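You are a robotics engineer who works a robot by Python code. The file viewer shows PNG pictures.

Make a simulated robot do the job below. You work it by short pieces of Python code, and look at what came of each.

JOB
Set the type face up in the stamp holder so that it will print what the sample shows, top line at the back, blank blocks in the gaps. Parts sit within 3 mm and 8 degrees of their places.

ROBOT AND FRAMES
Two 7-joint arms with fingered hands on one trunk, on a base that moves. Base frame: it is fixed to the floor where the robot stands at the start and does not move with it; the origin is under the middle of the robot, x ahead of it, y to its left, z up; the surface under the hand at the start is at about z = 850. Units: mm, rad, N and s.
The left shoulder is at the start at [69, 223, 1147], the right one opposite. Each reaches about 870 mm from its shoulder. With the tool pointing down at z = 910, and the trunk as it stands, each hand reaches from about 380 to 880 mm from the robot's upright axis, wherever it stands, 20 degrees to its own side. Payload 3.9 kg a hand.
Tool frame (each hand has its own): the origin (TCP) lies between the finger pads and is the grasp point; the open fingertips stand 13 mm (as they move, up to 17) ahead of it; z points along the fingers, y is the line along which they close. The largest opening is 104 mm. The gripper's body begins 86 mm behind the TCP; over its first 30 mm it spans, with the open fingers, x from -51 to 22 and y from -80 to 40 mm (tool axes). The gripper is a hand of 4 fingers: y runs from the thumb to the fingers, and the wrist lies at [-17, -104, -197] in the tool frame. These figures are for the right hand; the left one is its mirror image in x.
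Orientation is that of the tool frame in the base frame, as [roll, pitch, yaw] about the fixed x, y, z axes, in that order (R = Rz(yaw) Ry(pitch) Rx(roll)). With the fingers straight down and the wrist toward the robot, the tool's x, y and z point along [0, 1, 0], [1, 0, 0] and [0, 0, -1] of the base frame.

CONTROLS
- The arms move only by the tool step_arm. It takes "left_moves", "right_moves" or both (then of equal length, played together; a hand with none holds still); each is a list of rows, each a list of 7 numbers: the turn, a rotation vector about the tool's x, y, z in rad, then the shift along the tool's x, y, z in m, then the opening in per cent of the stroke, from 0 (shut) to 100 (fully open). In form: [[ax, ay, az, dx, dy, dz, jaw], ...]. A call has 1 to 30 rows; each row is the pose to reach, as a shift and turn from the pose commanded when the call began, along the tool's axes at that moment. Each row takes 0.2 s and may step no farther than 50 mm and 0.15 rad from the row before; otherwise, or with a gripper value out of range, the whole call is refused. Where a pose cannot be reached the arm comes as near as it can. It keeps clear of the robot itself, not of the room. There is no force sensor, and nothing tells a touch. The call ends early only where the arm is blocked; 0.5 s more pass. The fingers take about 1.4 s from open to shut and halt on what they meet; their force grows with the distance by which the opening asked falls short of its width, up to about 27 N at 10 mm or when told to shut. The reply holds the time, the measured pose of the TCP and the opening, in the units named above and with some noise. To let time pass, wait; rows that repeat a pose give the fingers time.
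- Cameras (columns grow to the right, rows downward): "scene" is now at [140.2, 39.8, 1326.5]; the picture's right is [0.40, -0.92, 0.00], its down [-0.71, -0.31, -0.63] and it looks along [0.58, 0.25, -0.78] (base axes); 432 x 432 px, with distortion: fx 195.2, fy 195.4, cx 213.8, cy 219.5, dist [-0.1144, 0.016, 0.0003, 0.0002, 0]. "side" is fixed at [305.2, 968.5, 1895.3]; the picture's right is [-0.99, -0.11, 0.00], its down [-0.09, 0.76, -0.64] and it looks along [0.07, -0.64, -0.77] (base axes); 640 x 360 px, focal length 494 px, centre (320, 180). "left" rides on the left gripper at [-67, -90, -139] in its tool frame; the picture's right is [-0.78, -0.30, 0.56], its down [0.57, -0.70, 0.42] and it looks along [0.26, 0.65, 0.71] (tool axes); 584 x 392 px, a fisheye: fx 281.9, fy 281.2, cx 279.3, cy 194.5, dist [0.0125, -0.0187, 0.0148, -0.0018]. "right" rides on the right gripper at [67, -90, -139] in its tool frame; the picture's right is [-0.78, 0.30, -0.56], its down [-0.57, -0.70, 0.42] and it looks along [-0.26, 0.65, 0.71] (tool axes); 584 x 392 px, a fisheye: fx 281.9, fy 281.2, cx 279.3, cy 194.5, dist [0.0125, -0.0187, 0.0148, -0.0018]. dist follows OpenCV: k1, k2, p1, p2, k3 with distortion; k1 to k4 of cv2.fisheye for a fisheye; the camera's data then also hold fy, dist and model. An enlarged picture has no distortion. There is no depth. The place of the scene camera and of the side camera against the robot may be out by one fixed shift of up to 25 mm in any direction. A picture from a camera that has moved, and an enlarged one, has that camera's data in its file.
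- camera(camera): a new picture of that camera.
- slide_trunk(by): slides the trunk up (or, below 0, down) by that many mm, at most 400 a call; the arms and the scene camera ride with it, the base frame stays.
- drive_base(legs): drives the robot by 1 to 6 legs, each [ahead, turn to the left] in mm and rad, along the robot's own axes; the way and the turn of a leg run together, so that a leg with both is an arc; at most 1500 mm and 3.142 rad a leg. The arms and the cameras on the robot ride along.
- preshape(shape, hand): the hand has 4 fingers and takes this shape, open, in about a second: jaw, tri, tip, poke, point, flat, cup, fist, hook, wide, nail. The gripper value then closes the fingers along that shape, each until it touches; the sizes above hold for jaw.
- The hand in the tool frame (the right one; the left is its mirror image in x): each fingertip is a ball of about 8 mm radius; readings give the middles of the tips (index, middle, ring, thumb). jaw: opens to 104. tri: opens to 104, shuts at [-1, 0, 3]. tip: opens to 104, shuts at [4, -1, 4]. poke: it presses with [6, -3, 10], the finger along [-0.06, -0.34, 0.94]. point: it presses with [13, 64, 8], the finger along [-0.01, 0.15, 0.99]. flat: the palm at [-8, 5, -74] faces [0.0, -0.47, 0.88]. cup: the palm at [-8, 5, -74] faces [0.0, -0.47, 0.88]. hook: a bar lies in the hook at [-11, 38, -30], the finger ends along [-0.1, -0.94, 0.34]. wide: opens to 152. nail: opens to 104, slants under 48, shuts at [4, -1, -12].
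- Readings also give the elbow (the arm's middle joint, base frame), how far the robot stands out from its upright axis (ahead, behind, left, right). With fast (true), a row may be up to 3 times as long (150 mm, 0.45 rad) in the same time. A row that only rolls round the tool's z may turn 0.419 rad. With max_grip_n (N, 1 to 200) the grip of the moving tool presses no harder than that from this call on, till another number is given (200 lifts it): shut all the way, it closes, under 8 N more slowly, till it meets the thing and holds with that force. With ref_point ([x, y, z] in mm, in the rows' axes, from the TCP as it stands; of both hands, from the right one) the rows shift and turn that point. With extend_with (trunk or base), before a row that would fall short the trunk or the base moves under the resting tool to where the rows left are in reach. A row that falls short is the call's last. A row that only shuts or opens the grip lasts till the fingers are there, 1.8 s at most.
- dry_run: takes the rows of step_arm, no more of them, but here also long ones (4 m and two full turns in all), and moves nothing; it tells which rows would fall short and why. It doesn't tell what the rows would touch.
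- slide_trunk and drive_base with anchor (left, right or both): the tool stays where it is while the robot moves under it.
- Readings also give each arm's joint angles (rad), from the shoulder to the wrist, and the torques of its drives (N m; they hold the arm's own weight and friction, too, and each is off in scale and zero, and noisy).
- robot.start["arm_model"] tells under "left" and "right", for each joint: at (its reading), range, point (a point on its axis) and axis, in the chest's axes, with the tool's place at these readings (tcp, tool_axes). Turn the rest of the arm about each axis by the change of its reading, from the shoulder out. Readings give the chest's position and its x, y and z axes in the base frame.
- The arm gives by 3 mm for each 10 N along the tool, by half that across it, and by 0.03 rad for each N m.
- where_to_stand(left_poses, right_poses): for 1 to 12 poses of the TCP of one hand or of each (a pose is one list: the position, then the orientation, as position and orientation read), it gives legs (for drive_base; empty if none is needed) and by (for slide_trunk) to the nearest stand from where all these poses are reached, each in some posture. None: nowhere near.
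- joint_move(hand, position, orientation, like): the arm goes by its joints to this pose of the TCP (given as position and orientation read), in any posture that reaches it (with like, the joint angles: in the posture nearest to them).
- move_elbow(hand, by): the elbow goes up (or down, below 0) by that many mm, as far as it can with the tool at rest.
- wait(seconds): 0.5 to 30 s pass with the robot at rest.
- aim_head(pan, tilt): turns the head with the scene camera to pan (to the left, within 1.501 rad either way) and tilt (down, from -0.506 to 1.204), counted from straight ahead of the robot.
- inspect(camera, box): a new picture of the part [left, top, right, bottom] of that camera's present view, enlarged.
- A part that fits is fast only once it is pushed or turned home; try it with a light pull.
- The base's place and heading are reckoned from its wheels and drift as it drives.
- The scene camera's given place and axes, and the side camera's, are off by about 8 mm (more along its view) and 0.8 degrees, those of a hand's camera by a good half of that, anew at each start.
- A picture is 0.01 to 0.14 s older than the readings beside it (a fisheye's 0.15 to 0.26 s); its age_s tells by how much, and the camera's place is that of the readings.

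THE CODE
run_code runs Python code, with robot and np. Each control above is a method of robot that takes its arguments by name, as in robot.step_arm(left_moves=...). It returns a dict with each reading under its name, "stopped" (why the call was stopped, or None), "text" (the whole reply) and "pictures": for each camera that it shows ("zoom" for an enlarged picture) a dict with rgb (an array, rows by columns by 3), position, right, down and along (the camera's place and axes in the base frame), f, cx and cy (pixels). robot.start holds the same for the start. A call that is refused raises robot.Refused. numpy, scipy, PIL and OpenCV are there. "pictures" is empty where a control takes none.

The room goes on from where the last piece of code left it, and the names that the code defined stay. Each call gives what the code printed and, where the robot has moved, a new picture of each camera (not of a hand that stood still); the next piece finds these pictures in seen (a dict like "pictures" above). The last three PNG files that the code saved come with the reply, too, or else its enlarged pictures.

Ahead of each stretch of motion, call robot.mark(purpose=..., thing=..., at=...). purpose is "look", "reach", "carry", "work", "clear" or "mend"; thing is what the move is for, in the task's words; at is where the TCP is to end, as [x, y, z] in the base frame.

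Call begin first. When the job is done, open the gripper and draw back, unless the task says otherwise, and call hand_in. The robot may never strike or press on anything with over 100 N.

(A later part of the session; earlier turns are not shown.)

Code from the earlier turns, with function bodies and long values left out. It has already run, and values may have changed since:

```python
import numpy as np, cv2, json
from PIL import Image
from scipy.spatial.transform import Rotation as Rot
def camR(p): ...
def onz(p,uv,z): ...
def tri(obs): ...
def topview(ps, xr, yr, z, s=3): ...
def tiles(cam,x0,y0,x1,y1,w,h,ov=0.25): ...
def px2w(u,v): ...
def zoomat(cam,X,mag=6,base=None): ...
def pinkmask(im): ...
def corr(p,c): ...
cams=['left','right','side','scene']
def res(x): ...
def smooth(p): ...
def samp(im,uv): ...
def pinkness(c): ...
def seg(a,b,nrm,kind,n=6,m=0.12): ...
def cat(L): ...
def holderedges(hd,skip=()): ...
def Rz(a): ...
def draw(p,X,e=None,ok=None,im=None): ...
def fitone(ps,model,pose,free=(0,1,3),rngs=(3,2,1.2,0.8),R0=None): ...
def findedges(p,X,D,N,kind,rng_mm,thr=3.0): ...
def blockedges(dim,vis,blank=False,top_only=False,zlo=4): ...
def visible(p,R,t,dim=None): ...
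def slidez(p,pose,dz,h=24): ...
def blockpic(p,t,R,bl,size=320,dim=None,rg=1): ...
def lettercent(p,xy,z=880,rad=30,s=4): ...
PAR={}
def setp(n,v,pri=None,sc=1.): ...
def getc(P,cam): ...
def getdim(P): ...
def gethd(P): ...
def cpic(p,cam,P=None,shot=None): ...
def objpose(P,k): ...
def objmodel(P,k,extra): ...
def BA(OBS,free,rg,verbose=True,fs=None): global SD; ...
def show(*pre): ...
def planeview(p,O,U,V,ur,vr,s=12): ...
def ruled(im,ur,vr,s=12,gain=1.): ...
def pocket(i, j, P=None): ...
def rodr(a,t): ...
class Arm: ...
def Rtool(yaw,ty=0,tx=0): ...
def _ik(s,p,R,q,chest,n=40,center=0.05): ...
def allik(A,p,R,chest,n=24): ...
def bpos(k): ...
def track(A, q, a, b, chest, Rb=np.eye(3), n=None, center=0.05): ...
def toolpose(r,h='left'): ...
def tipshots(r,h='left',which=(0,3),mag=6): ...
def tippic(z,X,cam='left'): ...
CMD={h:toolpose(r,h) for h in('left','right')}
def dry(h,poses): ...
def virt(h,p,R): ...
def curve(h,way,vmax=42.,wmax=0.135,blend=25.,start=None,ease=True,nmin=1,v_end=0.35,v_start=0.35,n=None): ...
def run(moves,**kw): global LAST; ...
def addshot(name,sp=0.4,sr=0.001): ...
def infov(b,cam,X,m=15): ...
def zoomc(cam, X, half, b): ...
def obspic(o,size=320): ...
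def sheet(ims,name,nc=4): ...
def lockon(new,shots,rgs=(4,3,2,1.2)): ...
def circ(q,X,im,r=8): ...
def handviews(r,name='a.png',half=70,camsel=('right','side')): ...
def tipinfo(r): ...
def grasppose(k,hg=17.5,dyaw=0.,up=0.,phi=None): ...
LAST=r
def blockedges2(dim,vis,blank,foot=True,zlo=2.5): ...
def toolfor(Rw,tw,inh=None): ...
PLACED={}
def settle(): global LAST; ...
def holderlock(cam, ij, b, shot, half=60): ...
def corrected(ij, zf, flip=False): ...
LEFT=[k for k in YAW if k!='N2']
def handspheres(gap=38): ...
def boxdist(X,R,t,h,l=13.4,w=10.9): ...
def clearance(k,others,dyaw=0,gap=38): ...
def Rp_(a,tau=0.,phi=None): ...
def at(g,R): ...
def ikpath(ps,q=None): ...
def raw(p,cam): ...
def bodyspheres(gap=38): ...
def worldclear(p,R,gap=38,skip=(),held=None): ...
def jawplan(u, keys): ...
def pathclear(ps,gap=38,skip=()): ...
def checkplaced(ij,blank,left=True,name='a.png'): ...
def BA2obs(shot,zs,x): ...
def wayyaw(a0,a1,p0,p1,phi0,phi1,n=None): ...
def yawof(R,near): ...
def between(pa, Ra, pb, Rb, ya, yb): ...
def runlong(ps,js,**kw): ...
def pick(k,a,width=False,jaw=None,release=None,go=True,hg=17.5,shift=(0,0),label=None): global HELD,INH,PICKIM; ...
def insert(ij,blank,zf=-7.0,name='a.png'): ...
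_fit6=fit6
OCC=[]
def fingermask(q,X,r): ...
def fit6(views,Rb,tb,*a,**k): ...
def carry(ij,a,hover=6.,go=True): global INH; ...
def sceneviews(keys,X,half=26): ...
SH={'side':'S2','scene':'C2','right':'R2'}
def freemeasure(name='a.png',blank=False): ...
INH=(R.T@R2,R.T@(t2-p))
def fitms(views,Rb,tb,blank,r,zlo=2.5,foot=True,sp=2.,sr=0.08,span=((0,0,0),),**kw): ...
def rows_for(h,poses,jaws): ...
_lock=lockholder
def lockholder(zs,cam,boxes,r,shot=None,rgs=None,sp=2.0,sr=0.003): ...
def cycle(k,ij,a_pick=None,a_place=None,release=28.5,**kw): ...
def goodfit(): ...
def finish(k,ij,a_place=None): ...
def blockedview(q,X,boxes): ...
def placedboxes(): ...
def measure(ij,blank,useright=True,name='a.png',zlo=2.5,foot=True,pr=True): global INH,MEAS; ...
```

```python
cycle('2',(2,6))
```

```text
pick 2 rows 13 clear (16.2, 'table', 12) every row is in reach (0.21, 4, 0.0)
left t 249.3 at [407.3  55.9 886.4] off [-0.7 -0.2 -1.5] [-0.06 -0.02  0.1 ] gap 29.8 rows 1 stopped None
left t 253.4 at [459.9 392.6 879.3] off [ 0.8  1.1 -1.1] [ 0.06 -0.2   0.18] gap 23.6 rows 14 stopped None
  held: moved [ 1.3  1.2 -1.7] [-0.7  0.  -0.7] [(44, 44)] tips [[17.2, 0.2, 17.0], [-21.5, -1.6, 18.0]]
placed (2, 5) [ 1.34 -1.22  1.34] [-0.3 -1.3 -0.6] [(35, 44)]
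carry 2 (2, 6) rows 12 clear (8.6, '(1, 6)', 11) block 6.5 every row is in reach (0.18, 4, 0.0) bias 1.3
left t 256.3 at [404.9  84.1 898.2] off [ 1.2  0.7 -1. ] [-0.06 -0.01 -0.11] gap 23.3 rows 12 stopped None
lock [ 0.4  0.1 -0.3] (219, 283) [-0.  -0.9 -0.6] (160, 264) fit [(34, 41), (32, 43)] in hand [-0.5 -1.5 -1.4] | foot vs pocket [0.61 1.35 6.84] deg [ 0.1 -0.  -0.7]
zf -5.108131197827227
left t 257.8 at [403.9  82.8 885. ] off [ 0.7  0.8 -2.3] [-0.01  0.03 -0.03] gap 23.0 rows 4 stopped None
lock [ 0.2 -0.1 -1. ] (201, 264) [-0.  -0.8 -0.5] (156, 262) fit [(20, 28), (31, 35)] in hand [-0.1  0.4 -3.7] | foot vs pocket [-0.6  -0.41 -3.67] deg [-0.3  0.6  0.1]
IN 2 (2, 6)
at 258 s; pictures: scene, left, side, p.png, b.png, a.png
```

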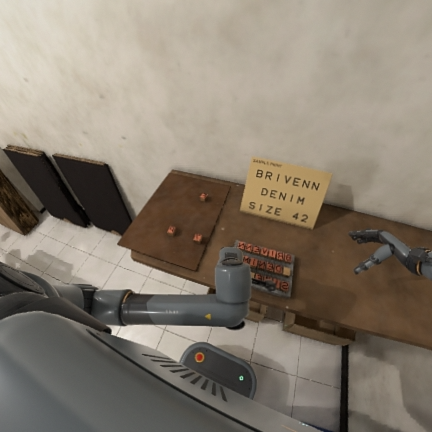

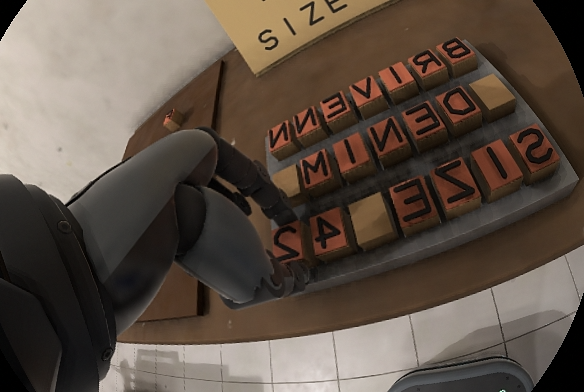

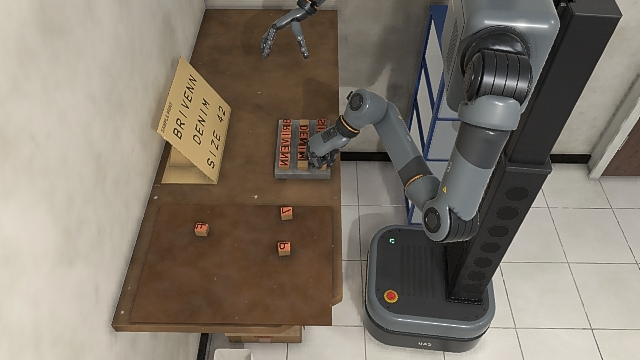

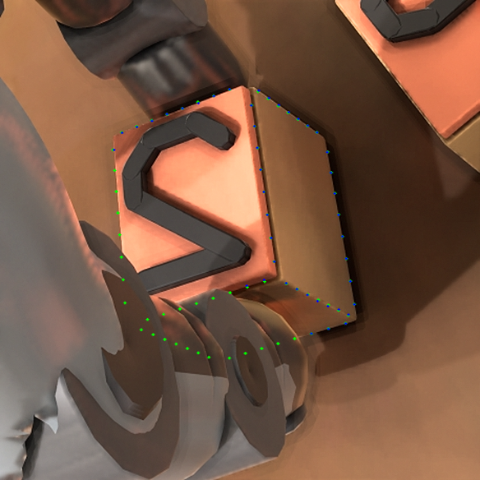

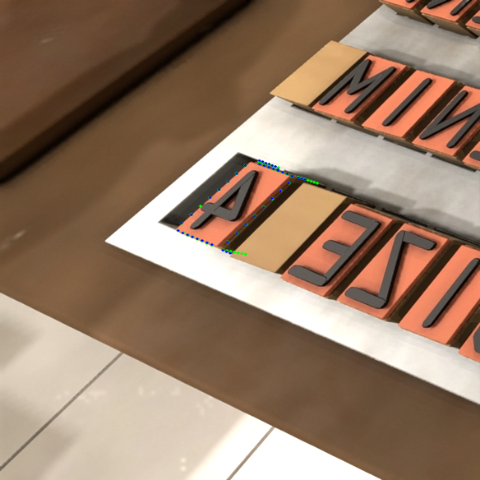

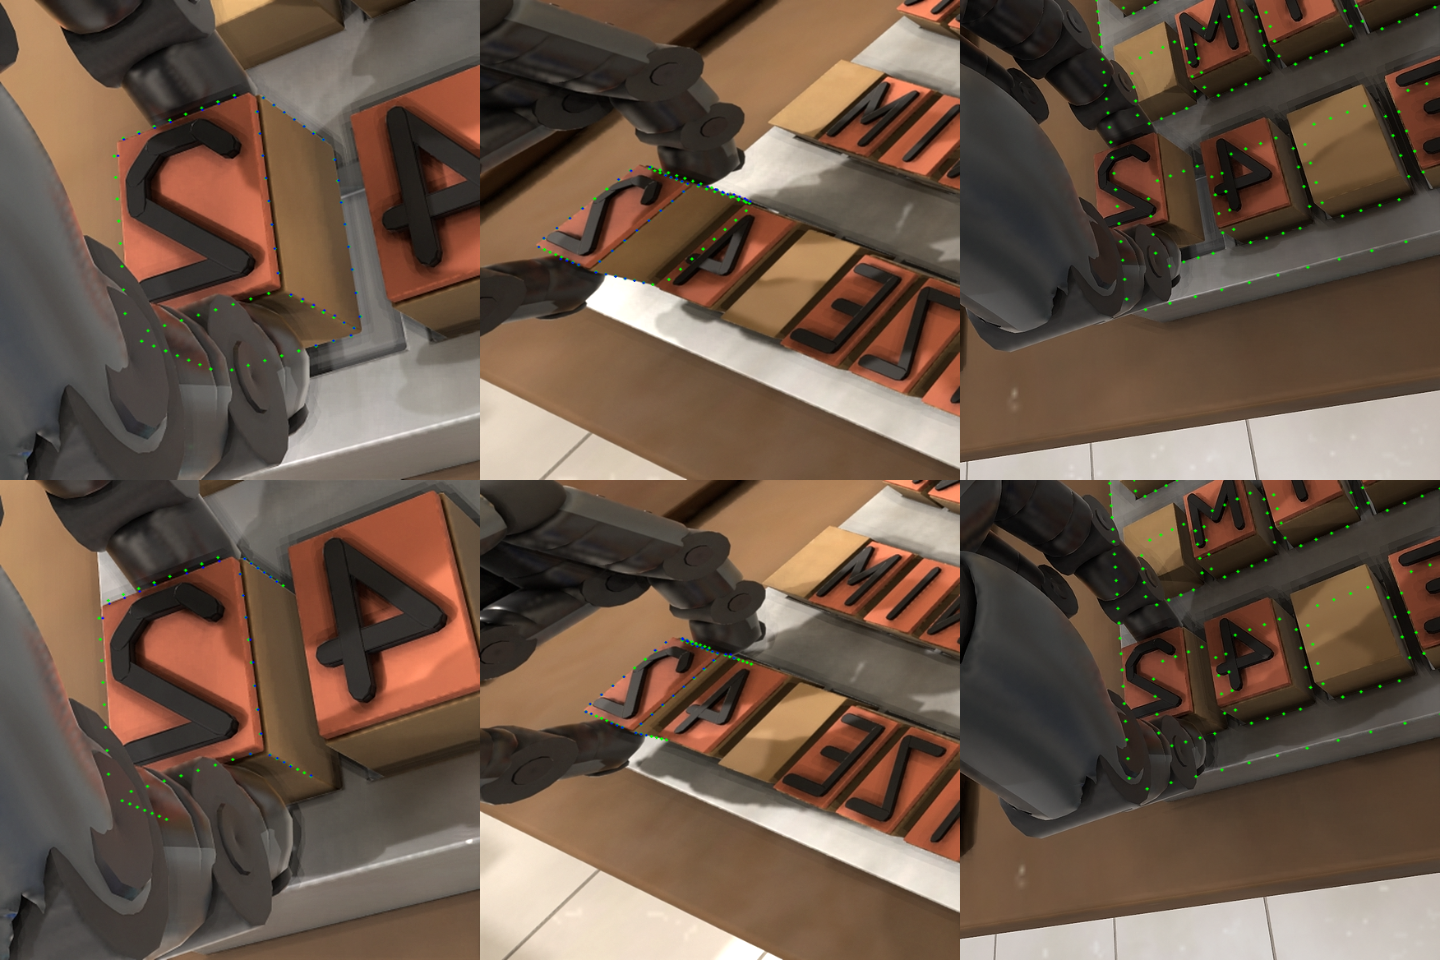

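```python
p0,R0=CMD['left']; end=np.array([470,250,1030.])
ps,u=curve('left',[(p0+[0,0,50],R0),(end,Rtool(0))],blend=18); print(len(ps),dry('left',ps).split('\n')[0])
robot.mark(purpose='clear',thing='type block 2',at=end.tolist())
run({'left':([CMD['left']]+ps,[28.5]+jawplan(u,[(0,28.5),(0.95,28.5),(1.9,100),(2,100)]))}); settle()
RH,tH=objpose(PAR,'H'); boxes=placedboxes(); B_={c:robot.camera(camera=c)['pictures'][c] for c in cams}; SH['left']=None; LK={}
for c in cams:
    zs=[zoomc(c,pocket(*ij),62,B_[c]) for ij in((0,1),(2,1),(0,5),(2,5))]
    LK[c],q=max((_lock(zs,c,boxes,None,SH[c],g,1.5,0.002) for g in((2.5,1.5,0.8,0.6),(1.5,0.8,0.6))),key=lambda v:v[1][0]); print(c,LK[c].round(3),q)
    im=topview([corr(cpic(z,c,shot=SH[c]),LK[c]) for z in zs],(375,555),(-115,120),tH[2]+15.4,4.5)
    if c in('scene','left'): Image.fromarray(im).save(c+'.png')
    if c=='scene': Image.fromarray(im[:,::-1].copy()).save('mirror.png')
```

```text
9 every row is in reach
left t 260.9 at [ 470.2  250.1 1030.5] off [0.2 0.1 0.5] [0.17 0.15 0.01] gap 90.8 rows 10 stopped None
left [-0.097 -0.273  1.187 -0.001  0.003 -0.001] (190, 263)
right [-0.59  -1.647 -0.355 -0.002  0.001 -0.002] (243, 368)
side [-0.613 -0.659  0.878  0.     0.    -0.001] (191, 388)
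scene [ 0.406 -0.282  0.254 -0.    -0.    -0.   ] (355, 434)
at 269 s; pictures: scene, left, side, left.png, scene.png, mirror.png
```

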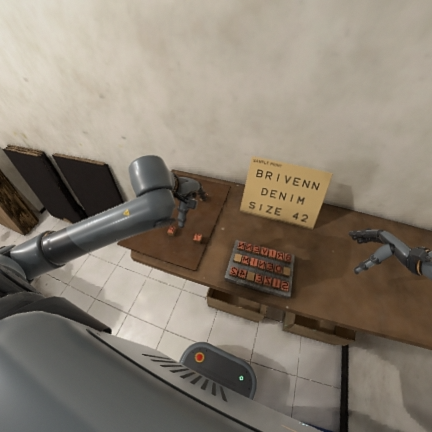

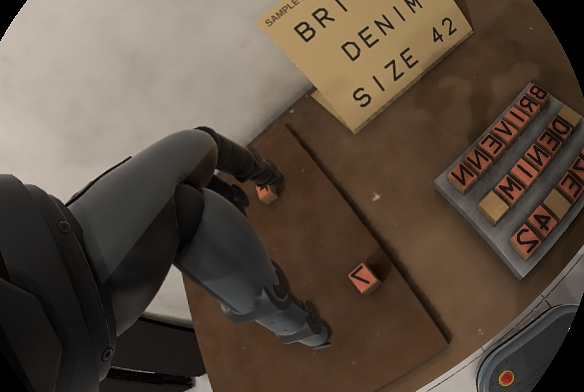

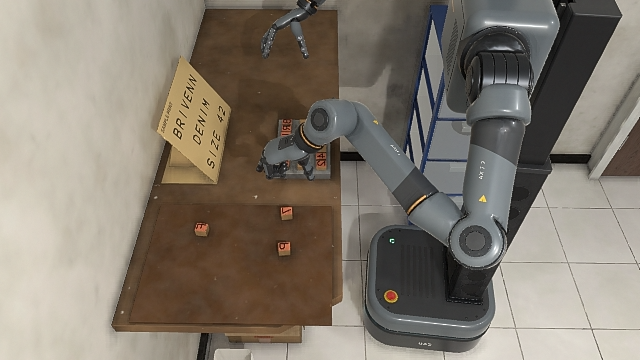

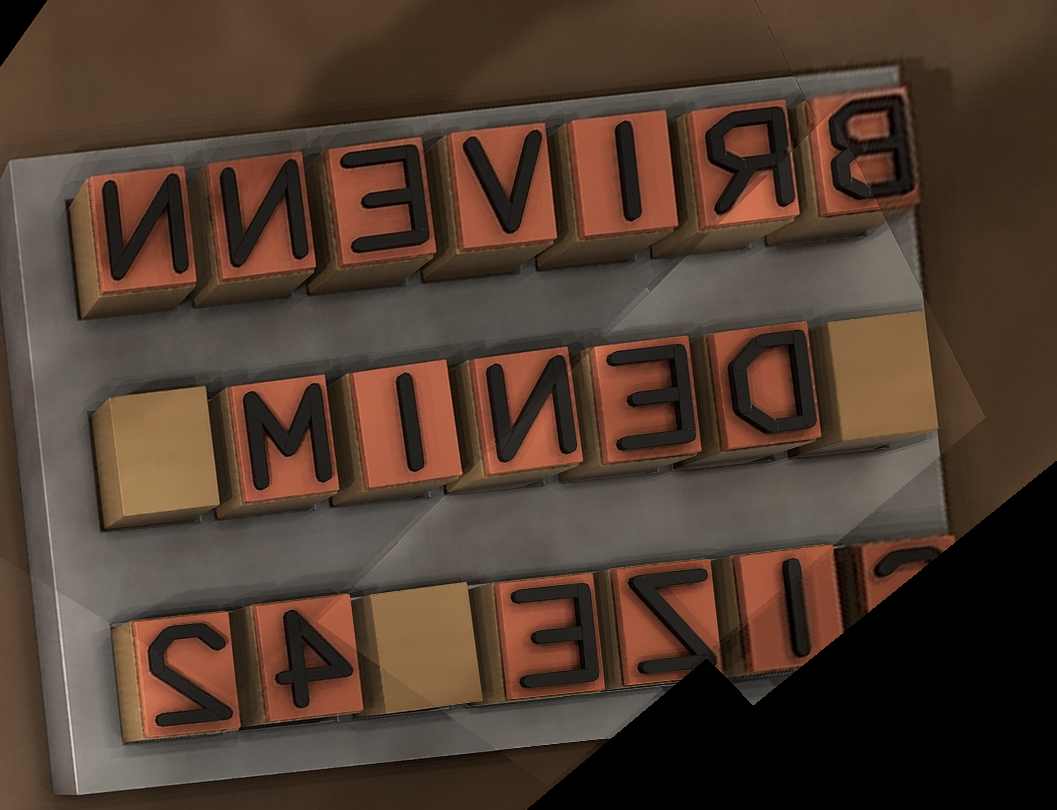

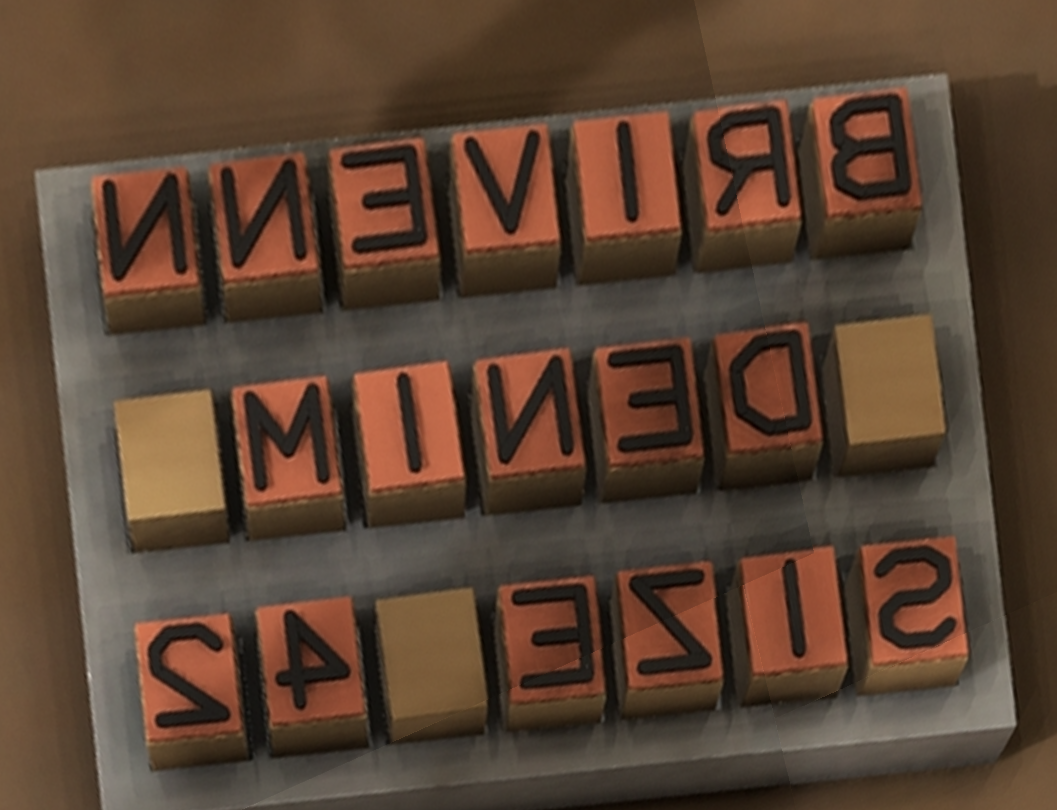

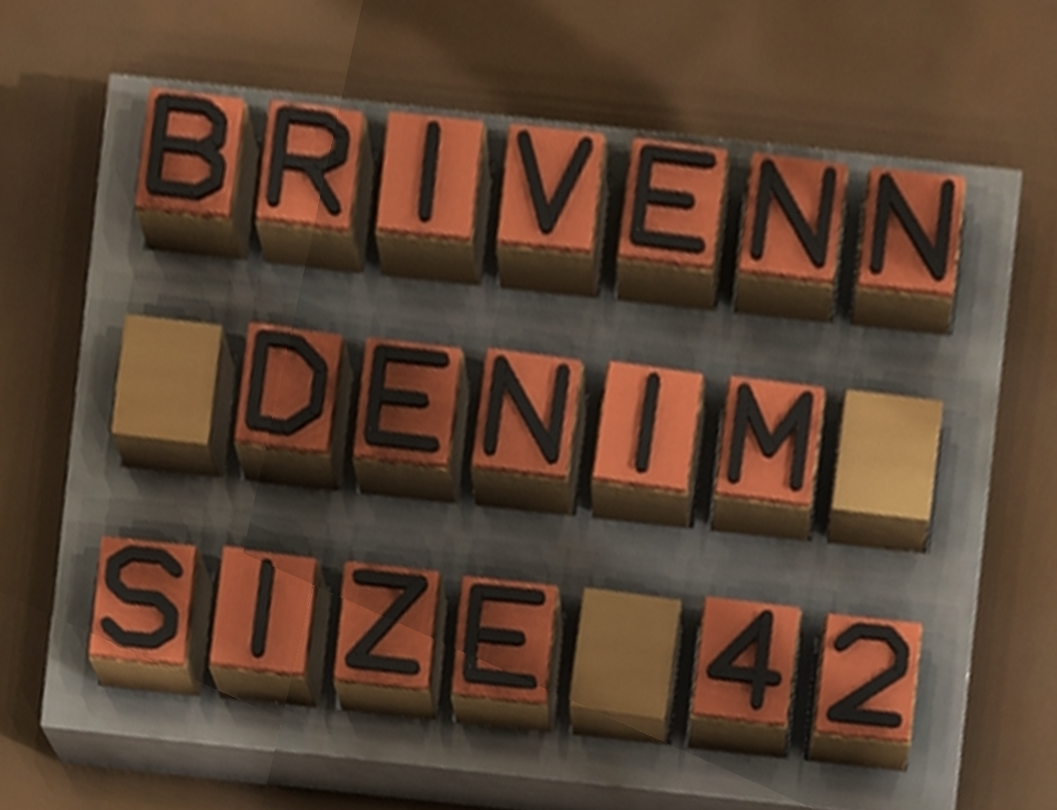

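```python
for ij in sorted(PLACED):
    k=PLACED[ij]; tb=pocket(*ij)-[0,0,9]
    vs=[corr(cpic(zoomc(c,tb+[0,0,20],26,B_[c]),c,shot=SH[c]),LK[c]) for c in('left','right','scene')]
    OCC[:]=[b for b in boxes if 15<np.linalg.norm((b[1]-tb)[:2])<70]
    R2,t2,q_,ims=_fit6(vs,RH,tb,k[0]=='b',LAST,rgs=(1.5,1.0,0.7,0.6),zlo=12,foot=False,sr=0.08)
    OCC[:]=[]
    c=(t2+R2@[0,0,12]-tb-[0,0,12])@RH
    print(ij,k,'mm',c.round(1),'deg',np.degrees(Rot.from_matrix(RH.T@R2).as_rotvec()).round(1),q_)
for k in LEFT:
    R,t=objpose(PAR,k); vs=[cpic(zoomc(c,t+[0,0,12],26,B_[c]),c,shot=SH[c]) for c in('side','scene')]
    R2,t2,q_,ims=_fit6(vs,R,t,False,None,rgs=(2,1.2,0.7),sr=0.02); print(k,(t2-t).round(1),q_)
Image.fromarray(zoomc('right',tH,120,B_['right'])['rgb']).save('a.png')
```

```text
(0, 0) B mm [ 0.1 -0.3  0.3] deg [-0.4 -0.1  0.8] [(20, 40), (48, 53), (38, 51)]
(0, 1) R mm [ 0.2 -0.3  0.4] deg [-0.3  0.3  0.9] [(36, 48), (46, 48), (34, 53)]
(0, 2) I1 mm [ 0.6 -0.1  0.2] deg [0.1 1.3 0.1] [(44, 48), (38, 41), (39, 50)]
(0, 3) V mm [ 0.8 -0.3  0.2] deg [-0.4  0.7  0.1] [(41, 49), (34, 41), (37, 52)]
(0, 4) E2 mm [0.1 0.2 0.2] deg [-0.5  1.2  1.4] [(41, 49), (36, 41), (36, 53)]
(0, 5) N1 mm [-0.4  0.1 -0.1] deg [-0.6  2.4  1.1] [(44, 50), (28, 38), (34, 46)]
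(0, 6) N2 mm [-0.5 -0.4 -0.5] deg [0.2 2.4 0.2] [(51, 53), (24, 30), (38, 53)]
(1, 0) b3 mm [ 0.1 -0.3  0.7] deg [0.3 0.1 0.8] [(36, 48), (47, 53), (42, 52)]
(1, 1) D mm [0.3 0.4 0.4] deg [0.3 0.1 1.3] [(31, 40), (46, 48), (40, 51)]
(1, 2) E3 mm [0.  0.1 0.4] deg [-0.5  0.1  0.5] [(38, 48), (37, 43), (42, 51)]
(1, 3) N3 mm [ 0.4 -0.1  0.6] deg [-0.   0.2  1.7] [(49, 49), (35, 40), (38, 51)]
(1, 4) I2 mm [ 0.3 -0.   0.3] deg [0.7 0.3 2.1] [(48, 49), (31, 33), (31, 53)]
(1, 5) M mm [-0.1  0.3 -0.1] deg [0.6 0.8 1.3] [(52, 52), (20, 30), (39, 53)]
(1, 6) b1 mm [ 0.4 -0.4  0.7] deg [-0.3  0.2  1. ] [(52, 53), (35, 38), (42, 53)]
(2, 0) S mm [-0.2  0.1  0.4] deg [ 0.6  0.  -0.5] [(8, 15), (42, 53), (44, 53)]
(2, 1) I3 mm [ 0.4 -0.2  0.6] deg [-1.  -0.6  1.3] [(14, 14), (35, 48), (39, 53)]
(2, 2) Z mm [0.3 0.5 0.5] deg [-1.3 -0.9  0.3] [(19, 23), (35, 46), (30, 52)]
(2, 3) E1 mm [-0.1 -0.2  0.7] deg [-1.4 -0.8  0.2] [(30, 43), (37, 42), (40, 53)]
(2, 4) b2 mm [ 0.3 -0.   0.8] deg [-0.2  0.1  1.4] [(39, 41), (41, 45), (33, 53)]
(2, 5) 4 mm [0.7 0.1 0.5] deg [0.3 0.1 0.7] [(48, 50), (38, 49), (34, 53)]
(2, 6) 2 mm [-0.1  0.6  0.1] deg [ 0.9  0.4 -0.1] [(50, 53), (23, 32), (34, 53)]
F [-0.1  0.1 -0. ] [(47, 69), (21, 35)]
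P [ 0.   0.1 -0.3] [(41, 69), (54, 69)]
7 [-0.1  0.1 -0.3] [(50, 69), (50, 66)]
at 294 s; pictures: a.png
```

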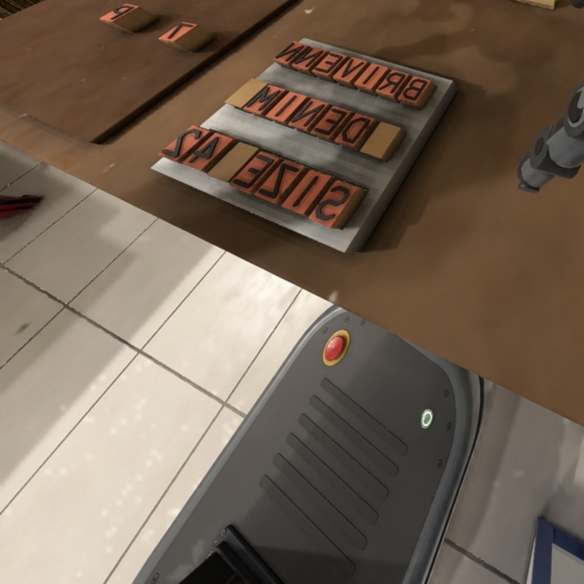

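Request:
hand_in()

```text
Handed in.
```

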